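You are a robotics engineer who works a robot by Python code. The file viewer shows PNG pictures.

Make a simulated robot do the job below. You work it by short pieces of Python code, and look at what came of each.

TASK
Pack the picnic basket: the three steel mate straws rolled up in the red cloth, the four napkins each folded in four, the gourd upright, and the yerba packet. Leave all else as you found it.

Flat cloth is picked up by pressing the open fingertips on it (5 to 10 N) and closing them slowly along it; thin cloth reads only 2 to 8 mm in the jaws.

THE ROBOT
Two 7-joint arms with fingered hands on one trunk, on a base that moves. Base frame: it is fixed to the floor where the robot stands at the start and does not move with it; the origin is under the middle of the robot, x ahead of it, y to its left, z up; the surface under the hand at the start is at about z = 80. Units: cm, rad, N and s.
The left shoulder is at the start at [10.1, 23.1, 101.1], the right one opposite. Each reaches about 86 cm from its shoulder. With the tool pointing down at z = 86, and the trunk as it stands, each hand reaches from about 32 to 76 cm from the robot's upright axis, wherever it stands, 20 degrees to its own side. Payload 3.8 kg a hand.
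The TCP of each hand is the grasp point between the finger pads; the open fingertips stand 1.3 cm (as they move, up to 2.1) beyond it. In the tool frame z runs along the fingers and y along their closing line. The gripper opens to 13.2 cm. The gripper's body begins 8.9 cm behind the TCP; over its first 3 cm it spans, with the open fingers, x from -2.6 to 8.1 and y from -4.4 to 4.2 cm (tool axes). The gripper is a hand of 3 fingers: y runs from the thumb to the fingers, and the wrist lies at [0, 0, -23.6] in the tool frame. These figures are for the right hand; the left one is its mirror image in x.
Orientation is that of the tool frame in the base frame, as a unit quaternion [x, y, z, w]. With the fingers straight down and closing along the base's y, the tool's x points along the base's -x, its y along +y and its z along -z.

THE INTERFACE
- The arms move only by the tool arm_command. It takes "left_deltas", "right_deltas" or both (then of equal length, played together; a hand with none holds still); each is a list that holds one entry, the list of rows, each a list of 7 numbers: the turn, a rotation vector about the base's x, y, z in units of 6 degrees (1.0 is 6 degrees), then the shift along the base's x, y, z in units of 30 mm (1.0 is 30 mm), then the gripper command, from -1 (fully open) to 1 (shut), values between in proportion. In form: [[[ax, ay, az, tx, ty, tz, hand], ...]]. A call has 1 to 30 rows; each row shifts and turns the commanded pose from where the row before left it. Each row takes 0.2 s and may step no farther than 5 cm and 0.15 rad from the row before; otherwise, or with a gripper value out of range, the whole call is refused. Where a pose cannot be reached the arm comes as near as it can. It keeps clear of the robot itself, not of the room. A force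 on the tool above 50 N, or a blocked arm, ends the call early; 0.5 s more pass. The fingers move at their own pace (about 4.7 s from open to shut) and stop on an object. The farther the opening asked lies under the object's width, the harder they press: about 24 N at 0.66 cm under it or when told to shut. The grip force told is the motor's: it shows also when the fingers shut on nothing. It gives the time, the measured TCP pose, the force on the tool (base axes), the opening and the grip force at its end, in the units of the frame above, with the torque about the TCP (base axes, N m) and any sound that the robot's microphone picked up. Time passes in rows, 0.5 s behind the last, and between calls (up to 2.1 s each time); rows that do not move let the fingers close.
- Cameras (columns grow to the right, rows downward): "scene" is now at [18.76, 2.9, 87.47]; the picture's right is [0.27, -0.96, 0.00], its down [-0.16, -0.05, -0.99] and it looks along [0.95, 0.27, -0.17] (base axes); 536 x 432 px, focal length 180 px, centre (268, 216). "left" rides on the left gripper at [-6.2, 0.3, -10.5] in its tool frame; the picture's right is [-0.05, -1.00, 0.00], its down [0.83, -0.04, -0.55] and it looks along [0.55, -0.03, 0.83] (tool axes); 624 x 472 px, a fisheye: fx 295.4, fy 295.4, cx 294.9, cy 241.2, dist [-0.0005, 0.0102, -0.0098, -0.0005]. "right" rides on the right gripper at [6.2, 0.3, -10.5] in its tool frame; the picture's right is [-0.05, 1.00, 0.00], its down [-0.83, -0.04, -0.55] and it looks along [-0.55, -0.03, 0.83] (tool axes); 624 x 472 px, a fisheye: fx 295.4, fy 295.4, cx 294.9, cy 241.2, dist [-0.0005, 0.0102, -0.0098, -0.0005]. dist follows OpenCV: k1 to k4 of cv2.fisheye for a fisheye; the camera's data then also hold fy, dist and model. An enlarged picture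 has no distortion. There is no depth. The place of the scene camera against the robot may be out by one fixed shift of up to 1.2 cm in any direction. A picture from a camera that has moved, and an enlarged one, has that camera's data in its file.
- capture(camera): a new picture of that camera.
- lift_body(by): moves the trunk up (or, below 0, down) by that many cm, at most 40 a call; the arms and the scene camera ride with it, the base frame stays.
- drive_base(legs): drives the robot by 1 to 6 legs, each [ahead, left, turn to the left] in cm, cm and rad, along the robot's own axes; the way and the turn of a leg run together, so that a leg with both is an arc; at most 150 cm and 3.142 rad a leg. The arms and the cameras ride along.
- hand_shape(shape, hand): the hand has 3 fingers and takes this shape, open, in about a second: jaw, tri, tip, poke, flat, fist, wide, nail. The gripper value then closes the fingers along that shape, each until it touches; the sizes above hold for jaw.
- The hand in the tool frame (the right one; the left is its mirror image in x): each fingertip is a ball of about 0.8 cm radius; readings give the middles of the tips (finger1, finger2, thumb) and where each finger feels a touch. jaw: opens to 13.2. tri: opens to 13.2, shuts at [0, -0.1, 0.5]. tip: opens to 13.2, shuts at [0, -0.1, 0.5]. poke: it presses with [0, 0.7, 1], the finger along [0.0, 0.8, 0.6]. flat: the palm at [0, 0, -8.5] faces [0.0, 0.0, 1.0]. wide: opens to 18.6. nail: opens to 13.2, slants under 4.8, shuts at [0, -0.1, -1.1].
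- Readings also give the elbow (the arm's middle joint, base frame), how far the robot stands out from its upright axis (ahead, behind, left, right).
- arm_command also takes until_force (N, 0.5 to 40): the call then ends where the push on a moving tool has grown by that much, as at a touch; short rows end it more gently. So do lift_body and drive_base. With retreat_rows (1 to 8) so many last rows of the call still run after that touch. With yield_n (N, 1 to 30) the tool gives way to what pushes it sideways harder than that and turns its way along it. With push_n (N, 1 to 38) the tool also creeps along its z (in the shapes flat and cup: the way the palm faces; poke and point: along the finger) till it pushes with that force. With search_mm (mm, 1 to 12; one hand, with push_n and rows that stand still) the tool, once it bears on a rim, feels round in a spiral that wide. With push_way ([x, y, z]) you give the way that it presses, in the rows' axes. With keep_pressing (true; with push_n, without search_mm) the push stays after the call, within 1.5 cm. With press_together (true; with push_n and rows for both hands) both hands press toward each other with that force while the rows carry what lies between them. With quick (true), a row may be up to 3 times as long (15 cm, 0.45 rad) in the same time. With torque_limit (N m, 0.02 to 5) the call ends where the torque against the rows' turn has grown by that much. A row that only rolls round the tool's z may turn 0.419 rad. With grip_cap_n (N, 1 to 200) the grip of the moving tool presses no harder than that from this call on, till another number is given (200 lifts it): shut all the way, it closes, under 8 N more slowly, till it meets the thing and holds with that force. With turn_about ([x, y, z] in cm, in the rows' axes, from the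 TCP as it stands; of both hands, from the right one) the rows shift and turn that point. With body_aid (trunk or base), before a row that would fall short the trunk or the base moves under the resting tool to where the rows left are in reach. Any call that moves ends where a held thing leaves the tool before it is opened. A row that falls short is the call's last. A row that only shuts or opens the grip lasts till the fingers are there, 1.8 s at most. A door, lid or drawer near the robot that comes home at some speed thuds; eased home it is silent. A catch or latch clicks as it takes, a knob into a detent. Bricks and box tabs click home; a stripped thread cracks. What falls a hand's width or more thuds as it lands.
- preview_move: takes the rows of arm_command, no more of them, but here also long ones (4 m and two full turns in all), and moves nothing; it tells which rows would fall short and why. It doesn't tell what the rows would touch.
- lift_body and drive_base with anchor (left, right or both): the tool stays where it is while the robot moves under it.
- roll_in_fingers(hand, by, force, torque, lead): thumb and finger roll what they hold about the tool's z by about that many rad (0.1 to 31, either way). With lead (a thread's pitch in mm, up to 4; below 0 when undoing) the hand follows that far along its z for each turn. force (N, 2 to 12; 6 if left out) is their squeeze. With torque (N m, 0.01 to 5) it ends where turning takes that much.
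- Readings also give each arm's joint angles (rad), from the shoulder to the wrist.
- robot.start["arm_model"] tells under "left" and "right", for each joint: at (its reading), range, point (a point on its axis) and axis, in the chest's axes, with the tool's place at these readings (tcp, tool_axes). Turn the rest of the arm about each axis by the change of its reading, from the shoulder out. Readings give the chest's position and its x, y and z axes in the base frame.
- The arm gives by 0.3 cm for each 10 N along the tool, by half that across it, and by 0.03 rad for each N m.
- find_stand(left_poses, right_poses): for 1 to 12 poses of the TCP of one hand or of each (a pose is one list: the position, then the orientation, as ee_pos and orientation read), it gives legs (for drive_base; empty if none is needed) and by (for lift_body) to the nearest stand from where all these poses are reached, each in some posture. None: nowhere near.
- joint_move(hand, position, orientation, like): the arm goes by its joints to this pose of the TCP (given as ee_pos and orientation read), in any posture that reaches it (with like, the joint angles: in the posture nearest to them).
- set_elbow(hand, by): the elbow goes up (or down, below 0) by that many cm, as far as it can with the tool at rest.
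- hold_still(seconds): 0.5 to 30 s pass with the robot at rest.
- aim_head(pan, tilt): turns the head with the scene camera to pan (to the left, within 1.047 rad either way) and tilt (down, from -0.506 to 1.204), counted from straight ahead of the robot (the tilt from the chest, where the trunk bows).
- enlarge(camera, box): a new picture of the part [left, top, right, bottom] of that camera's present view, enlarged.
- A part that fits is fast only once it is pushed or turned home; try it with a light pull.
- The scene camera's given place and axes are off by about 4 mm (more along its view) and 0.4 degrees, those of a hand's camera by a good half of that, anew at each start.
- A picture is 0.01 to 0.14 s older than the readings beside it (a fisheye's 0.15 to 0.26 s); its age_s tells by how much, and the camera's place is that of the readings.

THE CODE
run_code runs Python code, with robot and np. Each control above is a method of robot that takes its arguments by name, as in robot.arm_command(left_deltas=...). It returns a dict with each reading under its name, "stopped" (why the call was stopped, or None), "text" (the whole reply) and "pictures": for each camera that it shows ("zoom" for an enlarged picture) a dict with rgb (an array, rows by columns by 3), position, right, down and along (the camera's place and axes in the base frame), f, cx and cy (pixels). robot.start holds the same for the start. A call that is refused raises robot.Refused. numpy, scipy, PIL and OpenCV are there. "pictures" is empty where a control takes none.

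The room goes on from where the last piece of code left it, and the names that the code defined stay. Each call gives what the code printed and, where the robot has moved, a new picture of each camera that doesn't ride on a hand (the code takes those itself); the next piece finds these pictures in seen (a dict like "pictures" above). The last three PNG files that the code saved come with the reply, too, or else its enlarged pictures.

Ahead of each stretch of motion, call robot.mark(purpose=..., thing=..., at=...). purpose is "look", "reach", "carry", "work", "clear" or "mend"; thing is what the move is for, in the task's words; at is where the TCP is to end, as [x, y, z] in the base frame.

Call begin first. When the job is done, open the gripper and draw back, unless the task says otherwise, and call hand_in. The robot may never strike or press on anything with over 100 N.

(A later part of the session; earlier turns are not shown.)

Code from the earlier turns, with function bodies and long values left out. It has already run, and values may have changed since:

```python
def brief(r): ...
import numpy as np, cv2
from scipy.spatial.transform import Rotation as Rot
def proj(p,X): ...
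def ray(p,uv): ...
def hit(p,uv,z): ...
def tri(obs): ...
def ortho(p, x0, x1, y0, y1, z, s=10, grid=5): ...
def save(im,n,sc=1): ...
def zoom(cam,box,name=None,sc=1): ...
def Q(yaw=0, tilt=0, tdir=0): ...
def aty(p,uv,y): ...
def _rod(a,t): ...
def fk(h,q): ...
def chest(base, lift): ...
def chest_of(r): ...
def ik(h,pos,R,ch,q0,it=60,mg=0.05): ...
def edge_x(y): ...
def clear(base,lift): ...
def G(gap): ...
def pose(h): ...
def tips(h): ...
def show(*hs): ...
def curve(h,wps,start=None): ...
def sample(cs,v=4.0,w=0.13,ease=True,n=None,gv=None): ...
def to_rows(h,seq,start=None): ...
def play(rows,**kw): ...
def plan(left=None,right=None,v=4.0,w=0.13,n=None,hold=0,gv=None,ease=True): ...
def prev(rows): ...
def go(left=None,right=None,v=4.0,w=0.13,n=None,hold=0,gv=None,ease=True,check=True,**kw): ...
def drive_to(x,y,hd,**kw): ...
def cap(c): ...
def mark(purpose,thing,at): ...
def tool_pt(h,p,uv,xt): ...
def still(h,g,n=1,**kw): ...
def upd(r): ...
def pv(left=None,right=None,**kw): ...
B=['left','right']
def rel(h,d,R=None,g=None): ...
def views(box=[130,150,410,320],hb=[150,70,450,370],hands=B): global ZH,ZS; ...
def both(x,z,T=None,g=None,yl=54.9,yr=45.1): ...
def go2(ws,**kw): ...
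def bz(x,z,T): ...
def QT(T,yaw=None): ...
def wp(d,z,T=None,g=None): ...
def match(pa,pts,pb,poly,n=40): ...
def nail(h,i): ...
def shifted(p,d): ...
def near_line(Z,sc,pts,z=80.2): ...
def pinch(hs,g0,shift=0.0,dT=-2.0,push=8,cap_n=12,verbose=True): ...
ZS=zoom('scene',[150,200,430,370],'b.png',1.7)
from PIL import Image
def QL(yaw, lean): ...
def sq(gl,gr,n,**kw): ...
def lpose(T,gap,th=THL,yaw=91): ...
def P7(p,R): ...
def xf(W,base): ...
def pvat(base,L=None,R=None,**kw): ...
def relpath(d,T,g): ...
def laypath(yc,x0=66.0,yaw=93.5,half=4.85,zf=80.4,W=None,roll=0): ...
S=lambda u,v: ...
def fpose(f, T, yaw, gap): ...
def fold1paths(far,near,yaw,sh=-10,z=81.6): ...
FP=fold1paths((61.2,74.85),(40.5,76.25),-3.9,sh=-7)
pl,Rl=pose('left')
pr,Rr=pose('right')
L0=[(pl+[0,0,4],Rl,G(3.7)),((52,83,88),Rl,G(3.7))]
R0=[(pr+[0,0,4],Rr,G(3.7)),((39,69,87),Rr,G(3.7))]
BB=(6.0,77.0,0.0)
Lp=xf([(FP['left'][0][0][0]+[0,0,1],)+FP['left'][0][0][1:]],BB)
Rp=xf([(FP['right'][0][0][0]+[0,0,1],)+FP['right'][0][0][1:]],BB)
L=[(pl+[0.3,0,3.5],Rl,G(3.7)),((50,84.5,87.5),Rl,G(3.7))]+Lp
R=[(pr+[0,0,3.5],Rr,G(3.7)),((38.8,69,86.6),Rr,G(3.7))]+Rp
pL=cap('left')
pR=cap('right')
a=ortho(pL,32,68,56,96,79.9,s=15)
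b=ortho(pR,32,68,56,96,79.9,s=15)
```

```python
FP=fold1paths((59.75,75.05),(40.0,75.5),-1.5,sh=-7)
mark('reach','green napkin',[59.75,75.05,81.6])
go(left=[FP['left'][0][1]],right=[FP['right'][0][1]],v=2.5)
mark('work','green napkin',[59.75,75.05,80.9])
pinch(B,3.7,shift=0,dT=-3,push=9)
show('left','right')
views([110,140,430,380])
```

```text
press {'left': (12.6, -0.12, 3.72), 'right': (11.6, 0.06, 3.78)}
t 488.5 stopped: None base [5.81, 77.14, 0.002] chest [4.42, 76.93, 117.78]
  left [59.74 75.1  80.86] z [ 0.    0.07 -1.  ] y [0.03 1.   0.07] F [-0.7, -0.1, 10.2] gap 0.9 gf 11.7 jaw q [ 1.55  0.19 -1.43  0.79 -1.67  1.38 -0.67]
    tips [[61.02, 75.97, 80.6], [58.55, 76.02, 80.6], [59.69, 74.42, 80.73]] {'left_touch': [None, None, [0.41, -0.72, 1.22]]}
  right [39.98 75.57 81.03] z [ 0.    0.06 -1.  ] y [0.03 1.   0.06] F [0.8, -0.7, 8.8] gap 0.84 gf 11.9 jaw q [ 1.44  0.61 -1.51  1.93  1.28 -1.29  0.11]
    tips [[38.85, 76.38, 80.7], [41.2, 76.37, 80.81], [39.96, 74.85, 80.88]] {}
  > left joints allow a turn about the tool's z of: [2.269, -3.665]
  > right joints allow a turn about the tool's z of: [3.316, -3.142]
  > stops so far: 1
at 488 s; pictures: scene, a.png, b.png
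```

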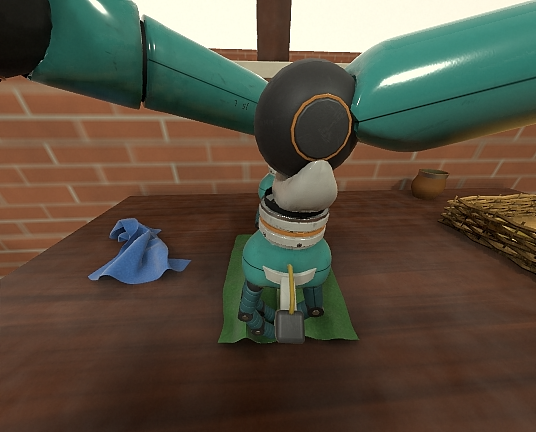

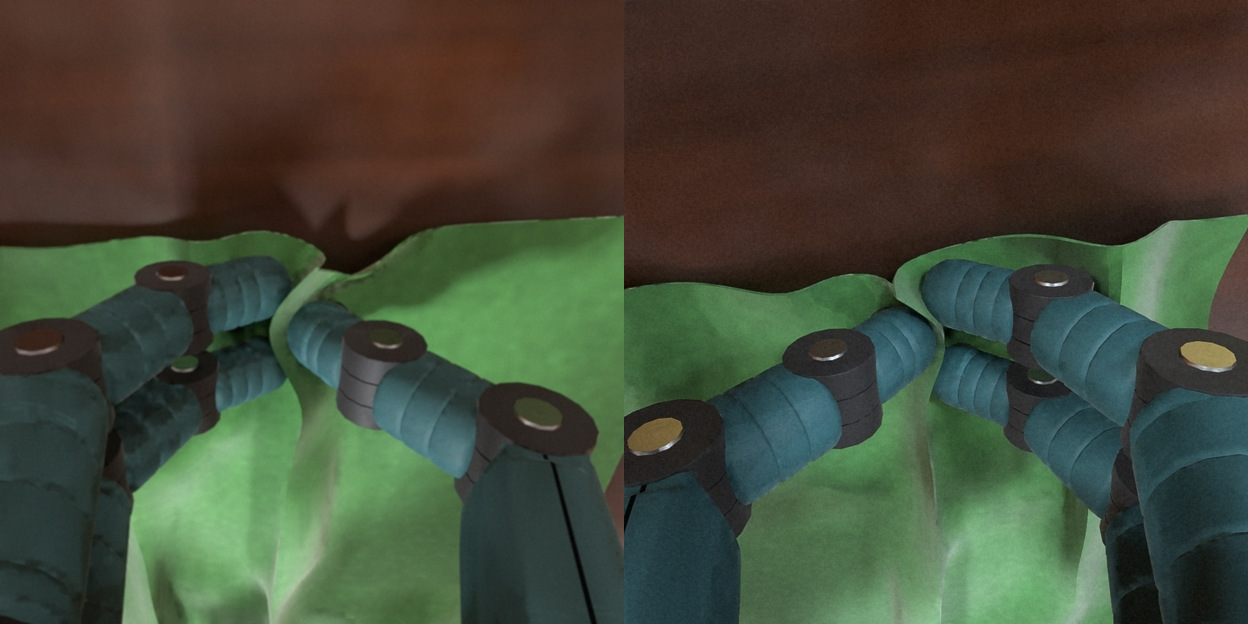

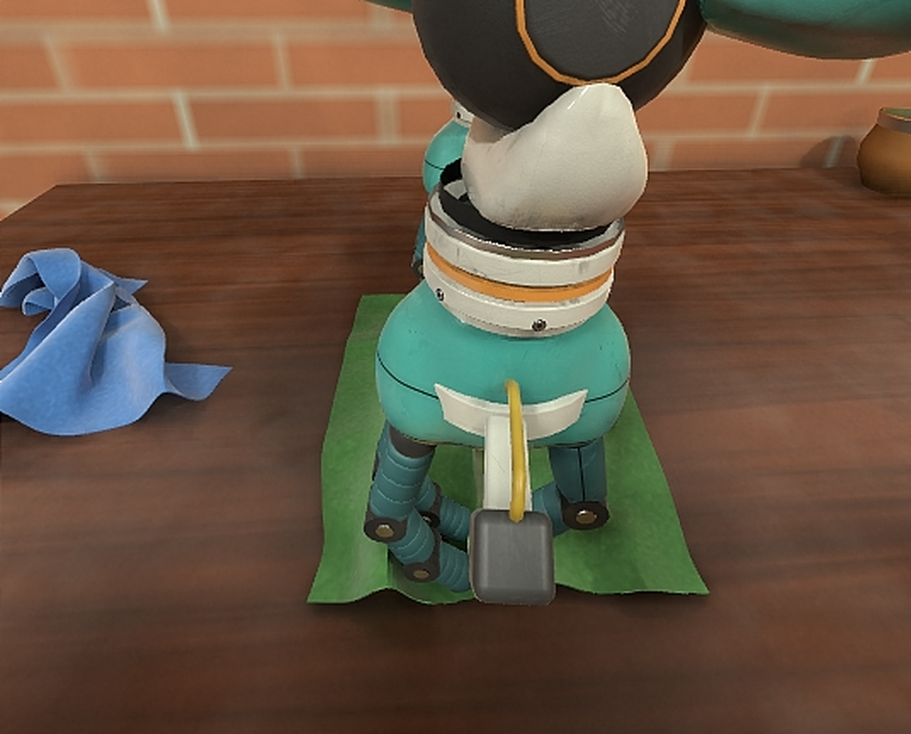

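```python
mark('work','green napkin',FP['left'][1][-1][0])
go(left=FP['left'][1],right=FP['right'][1],v=2.2)
show('left','right')
views([130,140,410,340])
```

```text
t 491.2 stopped: None base [5.81, 77.14, 0.002] chest [4.53, 76.92, 117.76]
  left [59.51 68.05 93.22] z [-0.  0. -1.] y [0.03 1.   0.  ] F [-0.3, 0.0, -0.2] gap 0.37 gf 11.8 jaw q [ 1.76  0.11 -1.32  0.7  -1.55  1.52 -0.66]
    tips [[60.73, 68.73, 92.88], [58.29, 68.77, 92.89], [59.46, 67.5, 93.03]] {}
  right [39.76 68.47 93.3 ] z [-0. -0. -1.] y [ 0.03  1.   -0.  ] F [0.1, 0.0, 0.2] gap 0.28 gf 11.8 jaw q [ 1.58  0.88 -1.34  2.15  1.55 -1.47  0.06]
    tips [[38.58, 69.1, 92.92], [41.05, 69.09, 92.86], [39.75, 67.84, 93.15]] {}
  > left joints allow a turn about the tool's z of: [2.269, -3.665]
  > right joints allow a turn about the tool's z of: [2.967, -2.967]
  > stops so far: 1
at 492 s; pictures: scene, a.png, b.png
```

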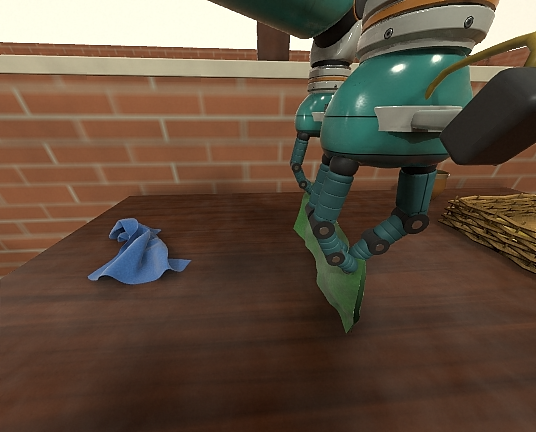

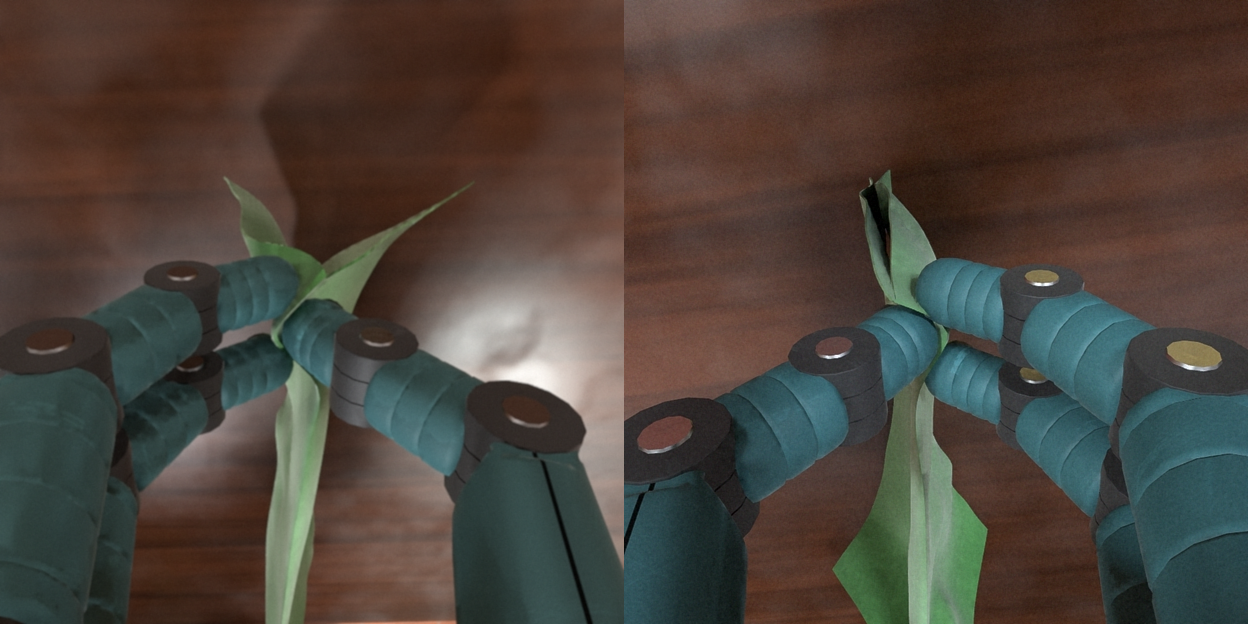

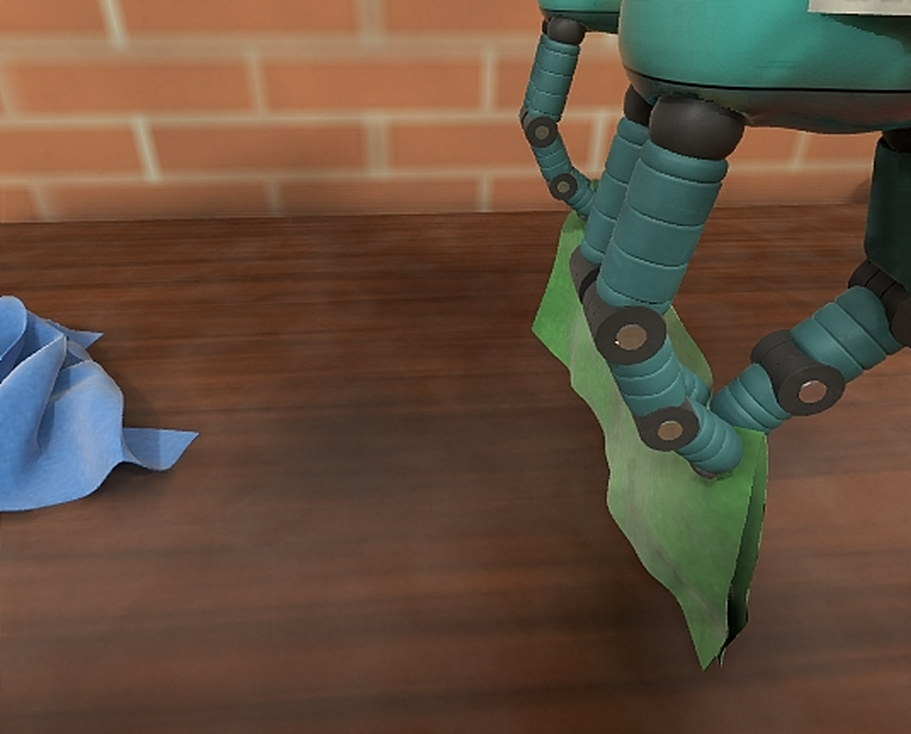

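```python
print(tri([(ZH['left'],(226,178)),(ZH['right'],(363,528)),(ZS,np.array([533,330])/1.7)]))
print(tri([(ZH['left'],(472,183)),(ZH['right'],(209,569))]))
print(tri([(ZH['right'],(889-624,170)),(ZS,np.array([704,668])/1.7)]))
print(tri([(ZH['right'],(870-624,178)),(ZS,np.array([722,664])/1.7)]))
```

```text
(array([60.89, 71.03, 83.08]), array([0.07, 0.4 , 0.37]))
(array([61.32, 61.26, 84.7 ]), array([0.37, 0.37]))
(array([37.87, 67.68, 84.07]), array([0.47, 0.47]))
(array([38.15, 66.87, 83.81]), array([0.47, 0.47]))
at 492 s; pictures: none, as the robot has not moved
```

```python
yaw=-1.5; a=np.radians(yaw); w=np.array([-np.sin(a),np.cos(a),0])
W=[(2.5,91.3,2),(7.0,88.8,8),(11.5,85.6,16),(14.5,83.1,22),(15.8,82.0,24)]
c={h:FP[h][1][-1][0]*[1,1,0] for h in B}
P={h:[(c[h]+w*d+[0,0,z],QT(T,yaw),1) for d,z,T in W] for h in B}
print(pv(P['left'],P['right'],v=2.0))
mark('work','green napkin',P['left'][-1][0])
go(left=P['left'],right=P['right'],v=2.0)
show('left','right')
views([130,140,410,360])
```

```text
(11, ['every row is in reach'])
t 494.3 stopped: None base [5.81, 77.14, 0.002] chest [4.54, 76.91, 117.76]
  left [60.   83.89 81.93] z [-0.01 -0.41 -0.91] y [ 0.02  0.91 -0.41] F [-0.1, 0.4, 0.4] gap 0.37 gf 12.1 jaw q [ 1.28  0.69 -1.19  1.23 -1.49  1.12 -0.91]
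    tips [[61.21, 84.36, 81.35], [58.77, 84.41, 81.33], [59.96, 83.31, 81.98]] {}
  right [40.19 84.29 82.04] z [-0.   -0.41 -0.91] y [ 0.03  0.91 -0.41] F [0.3, -0.1, 0.0] gap 0.28 gf 12.3 jaw q [ 1.64  0.   -1.58  1.25  1.5  -1.68  0.06]
    tips [[39.02, 84.72, 81.44], [41.49, 84.67, 81.39], [40.18, 83.65, 82.16]] {}
  > left joints allow a turn about the tool's z of: [2.094, -4.014]
  > right joints allow a turn about the tool's z of: [2.967, -2.967]
  > stops so far: 1
at 494 s; pictures: scene, a.png, b.png
```

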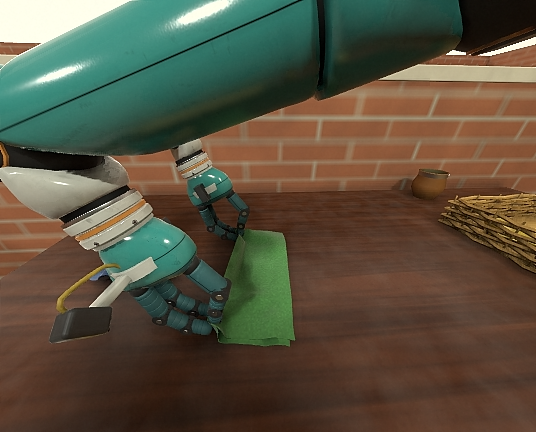

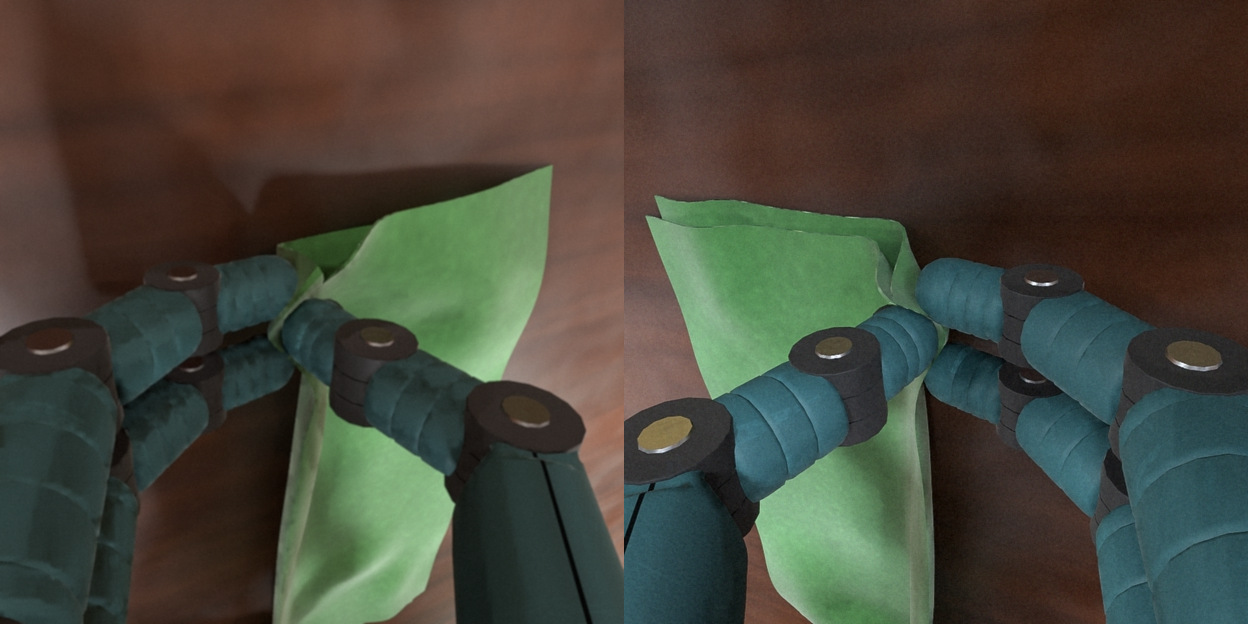

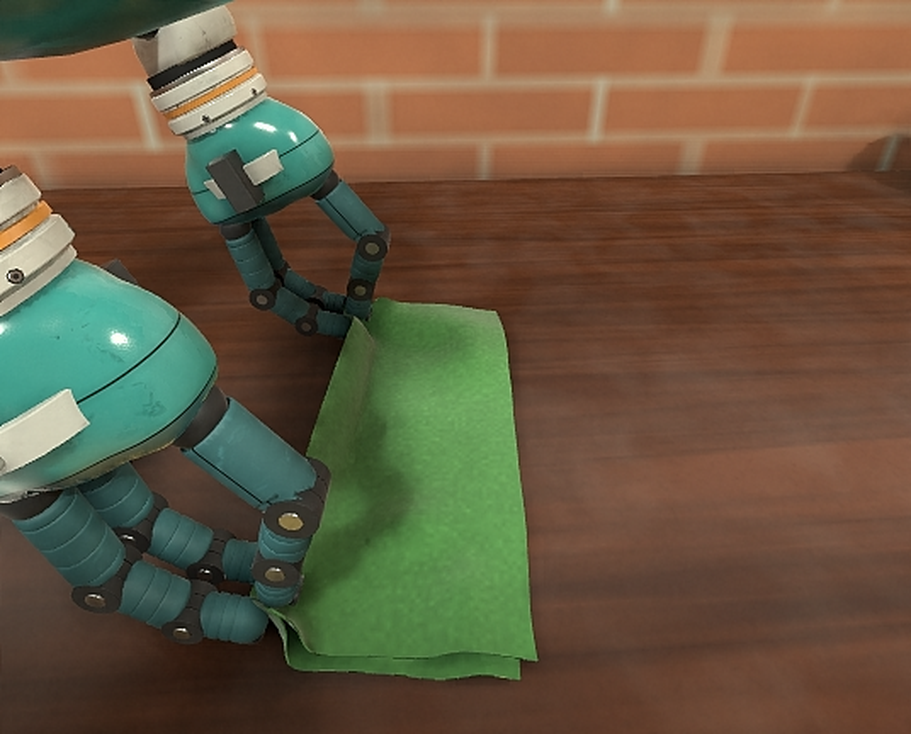

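```python
pl,Rl=pose('left'); pr,Rr=pose('right')
rel={h:[(pose(h)[0]+w*1+[0,0,0.1],QT(16,yaw),G(2.2)),(pose(h)[0]+w*2.4+[0,0,0.5],QT(10,yaw),G(3.0))] for h in B}
L=[(pl+w*2.6+[0,0,4],QT(3,yaw+4),G(3.4)),((56.5,86,88),QT(0,55),G(3.7)),((52.5,85,87.8),QT(-1,82),G(3.7)),((50,84.2,87),QT(-1.2,88.5),G(3.7))]
R=[(pr+w*2.4+[0,0,4],QT(3,yaw+4),G(3.4)),((42,78,88),QT(0,55),G(3.7)),((46.5,74.3,87.8),QT(0,82),G(3.7)),((49.8,74.4,87),QT(-0.2,88.5),G(3.7))]
print(pv(rel['left']+L,rel['right']+R,v=3.5))
mark('clear','green napkin',rel['left'][-1][0])
go(left=rel['left'],right=rel['right'],n=6)
mark('reach','green napkin',[50,84.2,87])
go(left=L,right=R,v=3.5)
show('left','right')
pL=cap('left'); pR=cap('right'); ZS=zoom('scene',[130,140,410,360],'b.png',1.7)
a=ortho(pL,34,66,66,92,80.2,s=20); b=ortho(pR,34,66,66,92,80.2,s=20)
save(np.hstack([a,b]),'a.png',1.0)
```

```text
(16, ['every row is in reach'])
t 499.2 stopped: None base [5.82, 77.14, 0.002] chest [4.52, 76.92, 117.77]
  left [50.03 84.22 87.04] z [-0.03  0.   -1.  ] y [-1.    0.03  0.03] F [0.2, -0.3, 0.7] gap 3.56 gf 0.1 jaw q [ 1.47  0.72 -1.33  1.69 -1.68  1.46  1.24]
    tips [[47.43, 85.44, 86.58], [47.34, 83.08, 86.6], [52.81, 84.15, 86.62]] {}
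  right [49.77 74.42 86.93] z [ 0.  0. -1.] y [-1.    0.02  0.  ] F [0.2, -0.1, 0.3] gap 3.66 gf 0.0 jaw q [ 1.59  0.61 -1.47  1.63  1.52 -1.35 -1.77]
    tips [[47.14, 73.27, 86.42], [47.22, 75.68, 86.41], [52.53, 74.34, 86.53]] {}
  > left joints allow a turn about the tool's z of: [4.189, -1.745]
  > right joints allow a turn about the tool's z of: [4.712, -1.222]
  > stops so far: 1
at 499 s; pictures: scene, b.png, a.png
```

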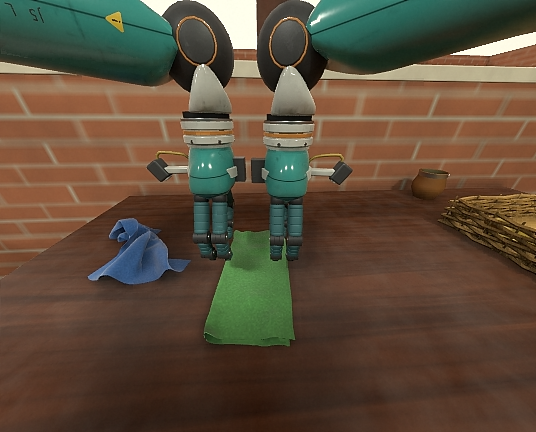

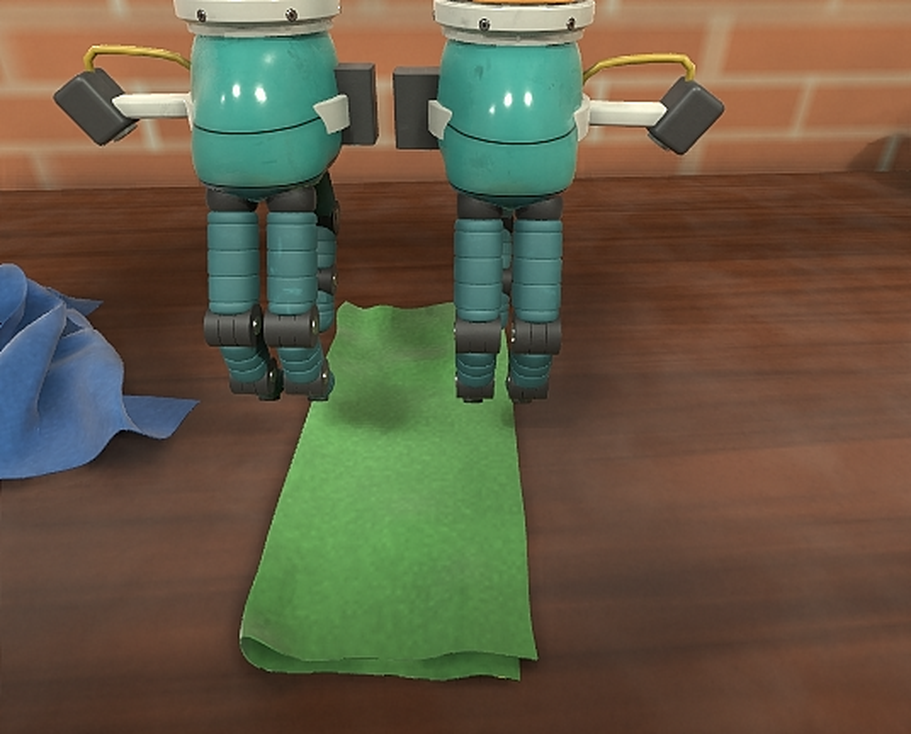

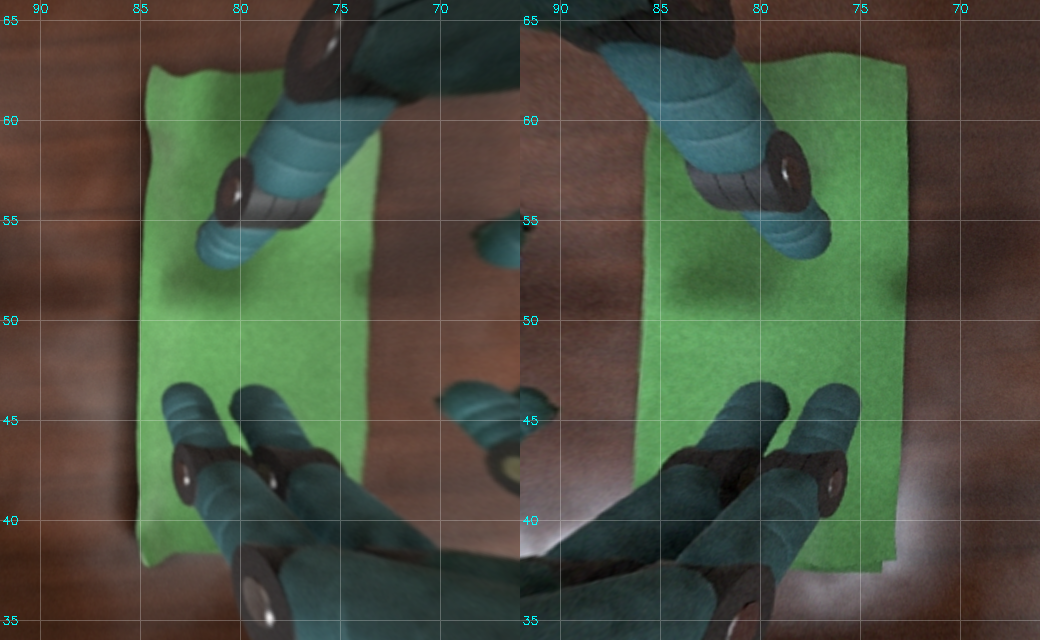

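```python
mark('reach','green napkin',[50.3,83.9,81.7])
go(left=[((50.3,83.9,81.7),QT(-1.2,88.6),G(3.7))],right=[((50.1,74.3,81.7),QT(-0.2,88.6),G(3.7))],v=2.5)
mark('work','green napkin',[50.3,83.9,81])
pinch(B,3.7,shift=0,dT=-3,push=9)
show('left','right')
views([150,160,390,360])
```

```text
press {'left': (13.1, 0.28, 3.69), 'right': (13.4, -0.4, 3.78)}
t 504.0 stopped: None base [5.82, 77.14, 0.002] chest [4.44, 76.89, 117.78]
  left [50.32 83.78 80.95] z [-0.06 -0.01 -1.  ] y [-1.    0.03  0.06] F [0.9, 0.0, 7.1] gap 0.96 gf 12.3 jaw q [ 1.38  0.65 -1.37  1.56 -1.73  1.38  1.17]
    tips [[49.5, 84.98, 80.64], [49.39, 82.57, 80.78], [51.12, 83.71, 80.74]] {}
  right [50.07 74.35 81.05] z [-0.05  0.   -1.  ] y [-1.    0.02  0.05] F [0.0, 0.6, 9.4] gap 0.62 gf 12.2 jaw q [ 1.5   0.54 -1.49  1.49  1.49 -1.3  -1.86]
    tips [[49.28, 73.16, 80.7], [49.45, 75.63, 80.64], [50.61, 74.44, 80.96]] {}
  > left joints allow a turn about the tool's z of: [4.189, -2.094]
  > right joints allow a turn about the tool's z of: [4.887, -1.047]
  > stops so far: 1
at 504 s; pictures: scene, a.png, b.png
```

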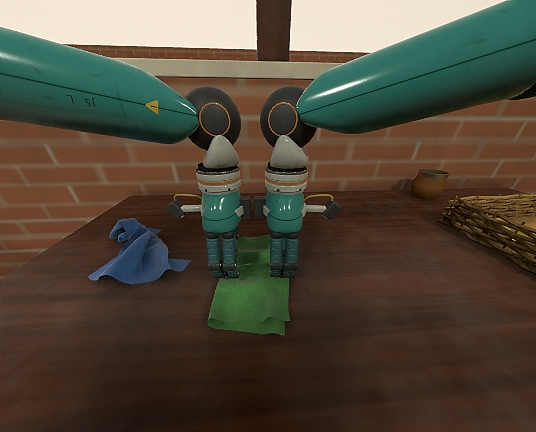

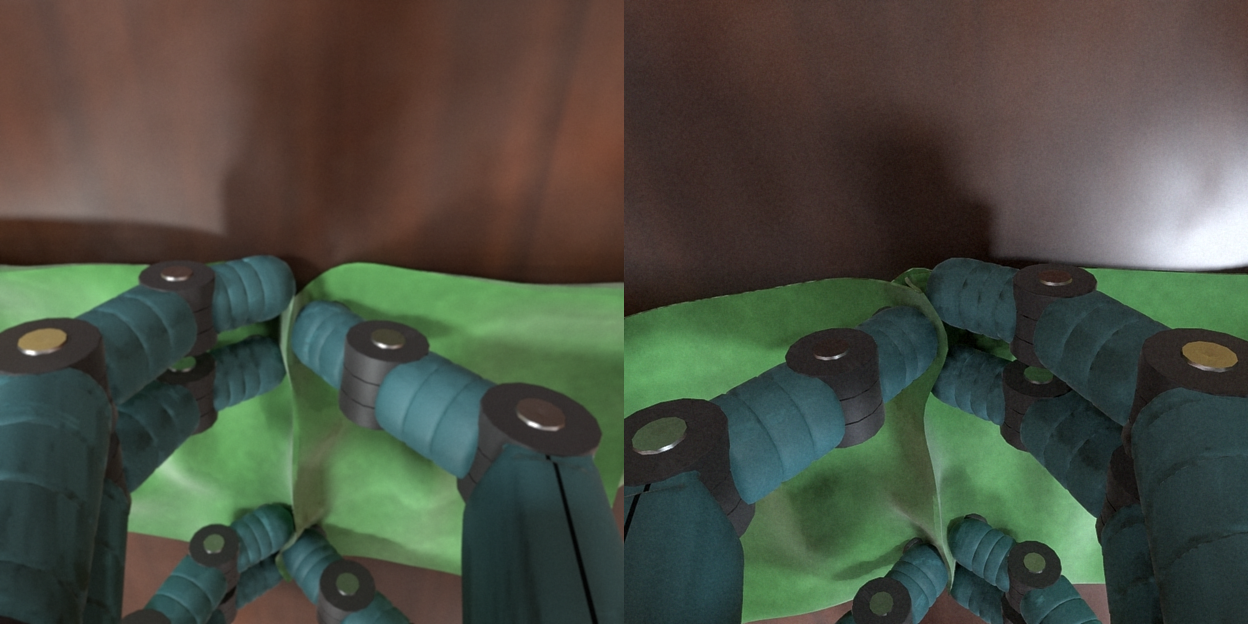

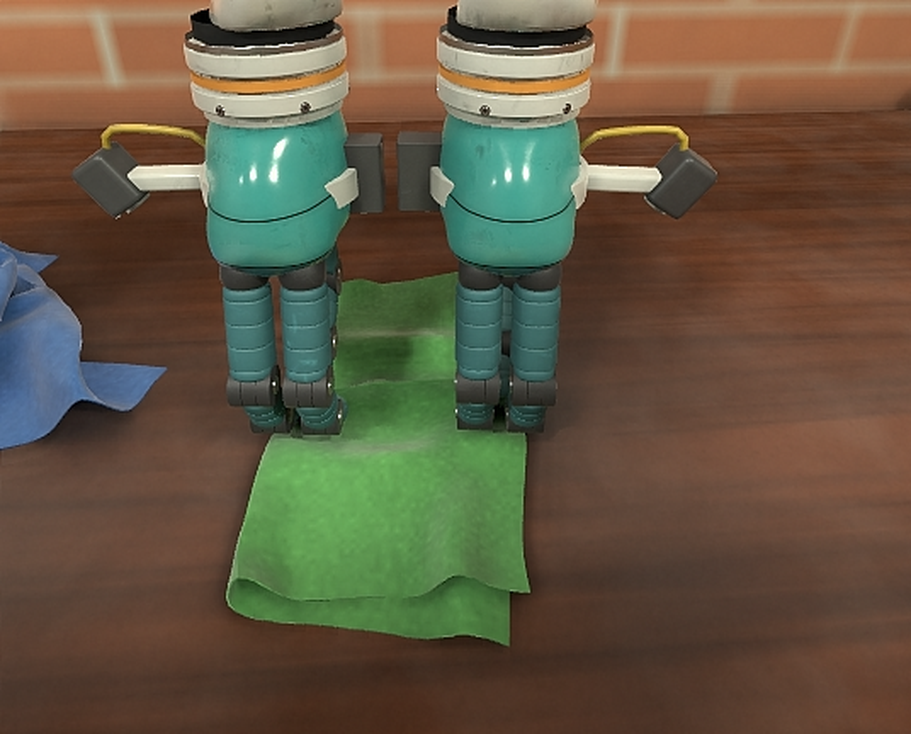

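```python
z1=zoom('right',[250,170,340,260]); z2=zoom('left',[250,290,340,380])
save(np.hstack([z1['rgb'],z2['rgb']]),'a.png',1.0)
pR=cap('right'); pL=cap('left')
a=ortho(pL,34,66,66,92,80.2,s=20); b=ortho(pR,34,66,66,92,80.2,s=20)
save(np.hstack([a,b]),'c.png',1.0)
print(hit(ZS,np.array([509,645])/1.7,79.9),hit(ZS,np.array([529,593])/1.7,80.3),hit(ZS,np.array([228,600])/1.7,80.3))
```

```text
[40.05 74.65 79.9 ] [41.71 73.77 80.3 ] [41.46 85.23 80.3 ]
at 504 s; pictures: a.png, c.png
```

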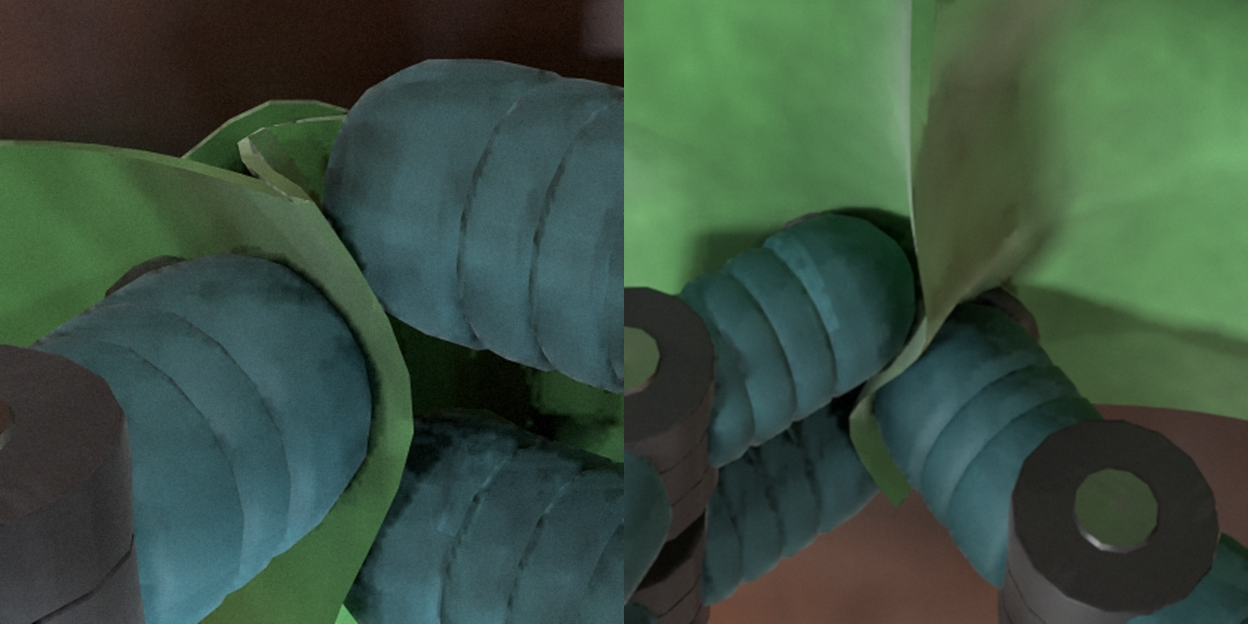

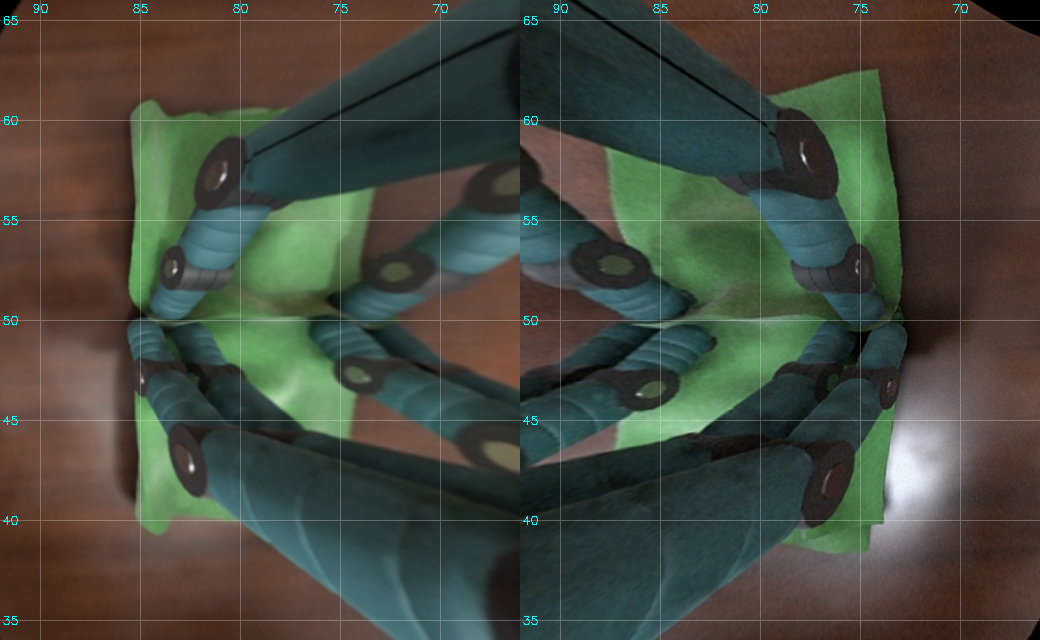

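```python
pl,Rl=pose('left'); pr,Rr=pose('right')
mark('carry','green napkin',[50.3,83.9,94.5])
go(left=[(pl+[0,0,3],Rl,1),((50.2,83.85,94.5),QT(0,88.6),1)],right=[(pr+[0,0,3],Rr,1),((50.0,74.25,94.5),QT(0,88.6),1)],v=2.0)
show('left','right')
views([170,140,370,320])
```

```text
t 506.1 stopped: None base [5.82, 77.14, 0.002] chest [4.51, 76.92, 117.78]
  left [50.16 83.94 94.25] z [-0.01  0.   -1.  ] y [-1.    0.02  0.01] F [-0.2, -2.8, 0.3] gap 0.62 gf 12.2 jaw q [ 1.56  0.76 -1.25  1.73 -1.58  1.56  1.27]
    tips [[49.46, 85.13, 93.91], [49.38, 82.73, 93.86], [50.95, 83.89, 94.13]] {}
  right [49.99 74.23 94.14] z [-0.01 -0.01 -1.  ] y [-1.    0.03  0.01] F [0.3, 2.9, 0.0] gap 0.47 gf 12.0 jaw q [ 1.68  0.66 -1.38  1.65  1.62 -1.48 -1.77]
    tips [[49.28, 73.1, 93.71], [49.4, 75.51, 93.68], [50.53, 74.31, 94.08]] {}
  > left joints allow a turn about the tool's z of: [4.189, -1.745]
  > right joints allow a turn about the tool's z of: [4.712, -1.222]
  > stops so far: 1
at 507 s; pictures: scene, a.png, b.png
```

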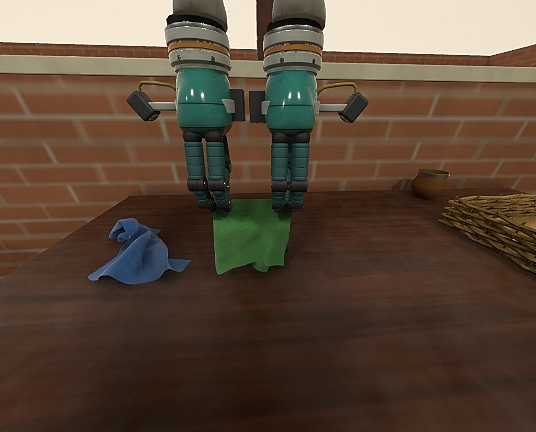

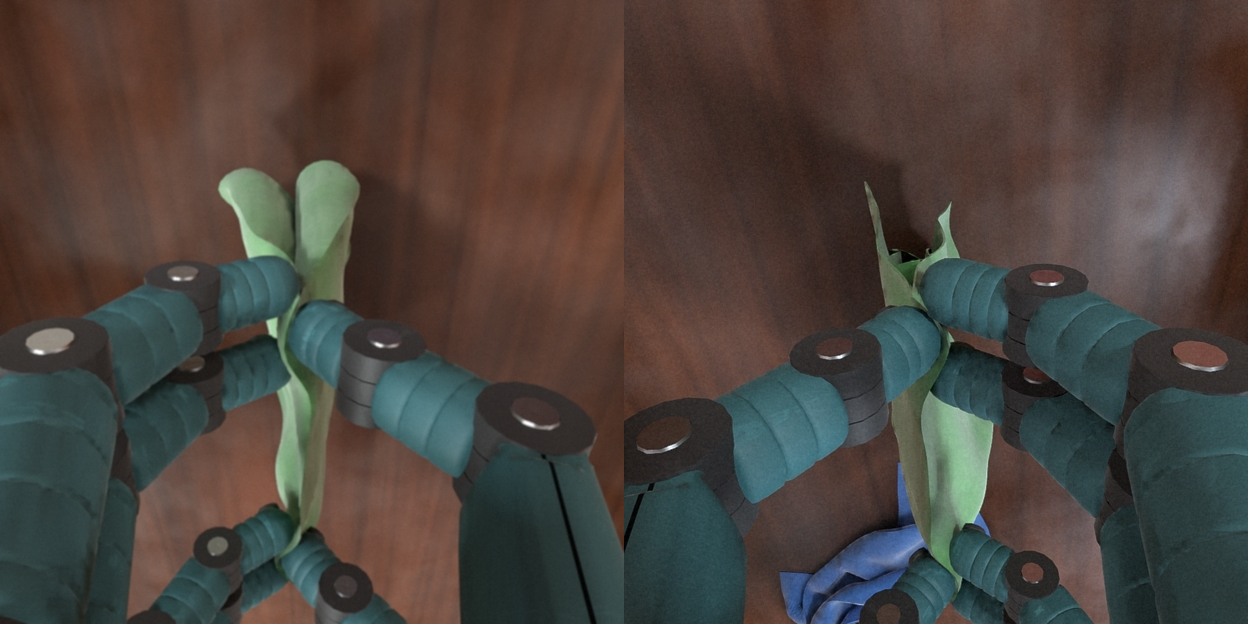

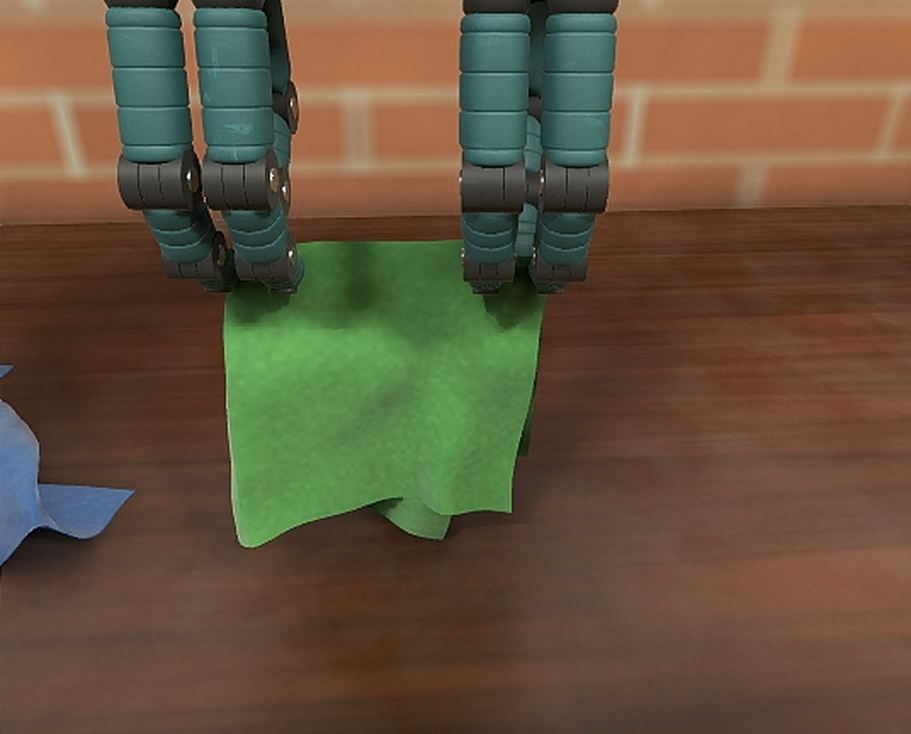

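```python
z1=zoom('right',[245,145,345,245]); z2=zoom('scene',[205,190,305,290])
save(np.hstack([z1['rgb'],np.array(Image.fromarray(z2['rgb']).resize((z1['rgb'].shape[1],z1['rgb'].shape[0])))]),'a.png',1.0)
print(z1['rgb'].shape,z2['rgb'].shape)
for u in [(443,538),(511,512),(247,546),(527,455)]:
    p=ZS; d=hit(p,np.array(u)/1.7,80)-np.array(p['position']); 
    for x in (48.5,50,51.5):
        t=(x-p['position'][0])/d[0]; print(u,x,np.round(np.array(p['position'])+t*d,1))
```

```text
(624, 624, 3) (432, 536, 3)
(443, 538) 48.5 [48.5 77.  82.9]
(443, 538) 50 [50.  77.  81.4]
(443, 538) 51.5 [51.5 77.1 79.8]
(511, 512) 48.5 [48.5 74.3 84.3]
(511, 512) 50 [50.  74.1 82.9]
(511, 512) 51.5 [51.5 74.  81.4]
(247, 546) 48.5 [48.5 85.1 82.5]
(247, 546) 50 [50.  85.7 80.9]
(247, 546) 51.5 [51.5 86.2 79.3]
(527, 455) 48.5 [48.5 73.8 87.2]
(527, 455) 50 [50.  73.6 86. ]
(527, 455) 51.5 [51.5 73.4 84.8]
at 507 s; pictures: a.png
```

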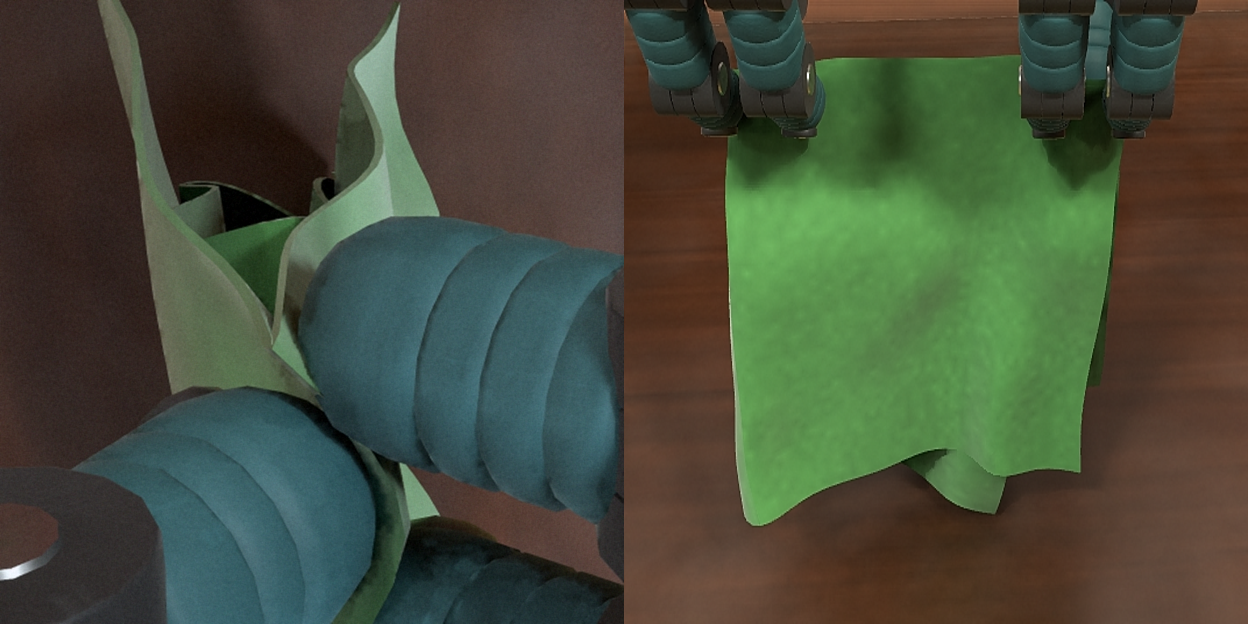

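```python
pl,Rl=pose('left'); pr,Rr=pose('right')
def rolled(cl,th,psi=0,n=3):
    L=[];R=[]
    for k in range(1,n+1):
        f=k/n; RR=Rot.from_euler('z',psi*f,degrees=True)*Rot.from_euler('x',th*f,degrees=True)
        c=pl+(np.array(cl,float)-pl)*f
        L.append((c,RR*Rl,1)); R.append((c+RR.apply(pr-pl),RR*Rr,1))
    return L,R
for cl,th,psi in [((50,86,102),30,0),((50,86,102),45,0),((48,92,102),45,0),((48,92,102),60,0),((50,88,102),45,-30),((50,88,102),60,-30),((52,86,102),60,-45),((52,86,102),70,-45),((54,84,102),70,-60)]:
    L,R=rolled(cl,th,psi); print(cl,th,psi,pv(L,R))
```

```text
(50, 86, 102) 30 0 (6, ['every row is in reach'])
(50, 86, 102) 45 0 (8, ['every row is in reach'])
(48, 92, 102) 45 0 (8, ['every row is in reach'])
(48, 92, 102) 60 0 (10, ['every row is in reach'])
(50, 88, 102) 45 -30 (9, ['every row is in reach'])
(50, 88, 102) 60 -30 (10, ['every row is in reach'])
(52, 86, 102) 60 -45 (12, ['every row is in reach'])
(52, 86, 102) 70 -45 (13, ['every row is in reach'])
(54, 84, 102) 70 -60 (14, ['every row is in reach'])
at 507 s; pictures: scene
```

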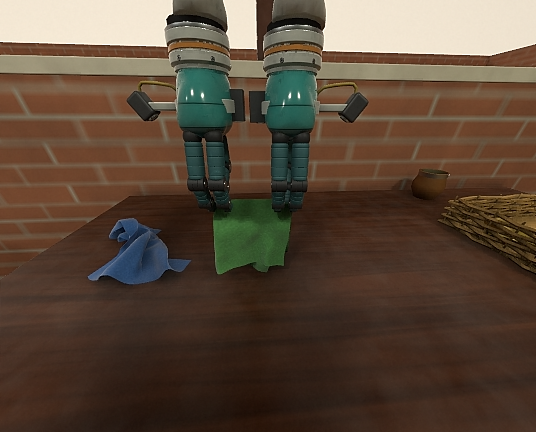

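```python
def rolled2(cl,th,n=4,d=9.25):
    L=[];R=[]
    for k in range(1,n+1):
        f=k/n; RR=Rot.from_euler('x',th*f,degrees=True)
        c=pl+(np.array(cl,float)-pl)*f; v=(pr-pl)/np.linalg.norm(pr-pl)*d
        L.append((c,RR*Rl,1)); R.append((c+RR.apply(v),RR*Rr,1))
    return L,R
L,R=rolled2((50,86,102),60); print(pv(L,R))
mark('mend','green napkin',R[-1][0])
go(left=L,right=R,v=2.5,w=0.11)
show('left','right')
views([140,110,380,320])
```

```text
(10, ['every row is in reach'])
t 509.5 stopped: None base [5.82, 77.14, 0.002] chest [4.56, 76.93, 117.75]
  left [ 49.94  86.04 101.96] z [-0.01  0.87 -0.49] y [-1.    0.01  0.02] F [0.5, -2.6, -1.5] gap 0.4 gf 12.1 jaw q [ 2.15  0.14 -2.06  1.21 -1.22  1.97  1.18]
    tips [[49.24, 86.93, 102.83], [49.32, 85.83, 100.68], [50.67, 86.17, 101.92]] {}
  right [49.94 81.4  93.92] z [-0.    0.86 -0.51] y [-1.    0.01  0.03] F [-0.1, 0.9, 3.3] gap 0.4 gf 12.2 jaw q [ 1.07  0.81 -0.99  1.76  1.85 -0.74 -2.33]
    tips [[49.23, 81.21, 92.72], [49.35, 82.43, 94.8], [50.48, 81.5, 93.96]] {}
  > left joints allow a turn about the tool's z of: [4.189, -1.92]
  > right joints allow a turn about the tool's z of: [5.934, -0.698]
  > stops so far: 1
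at 510 s; pictures: scene, a.png, b.png
```

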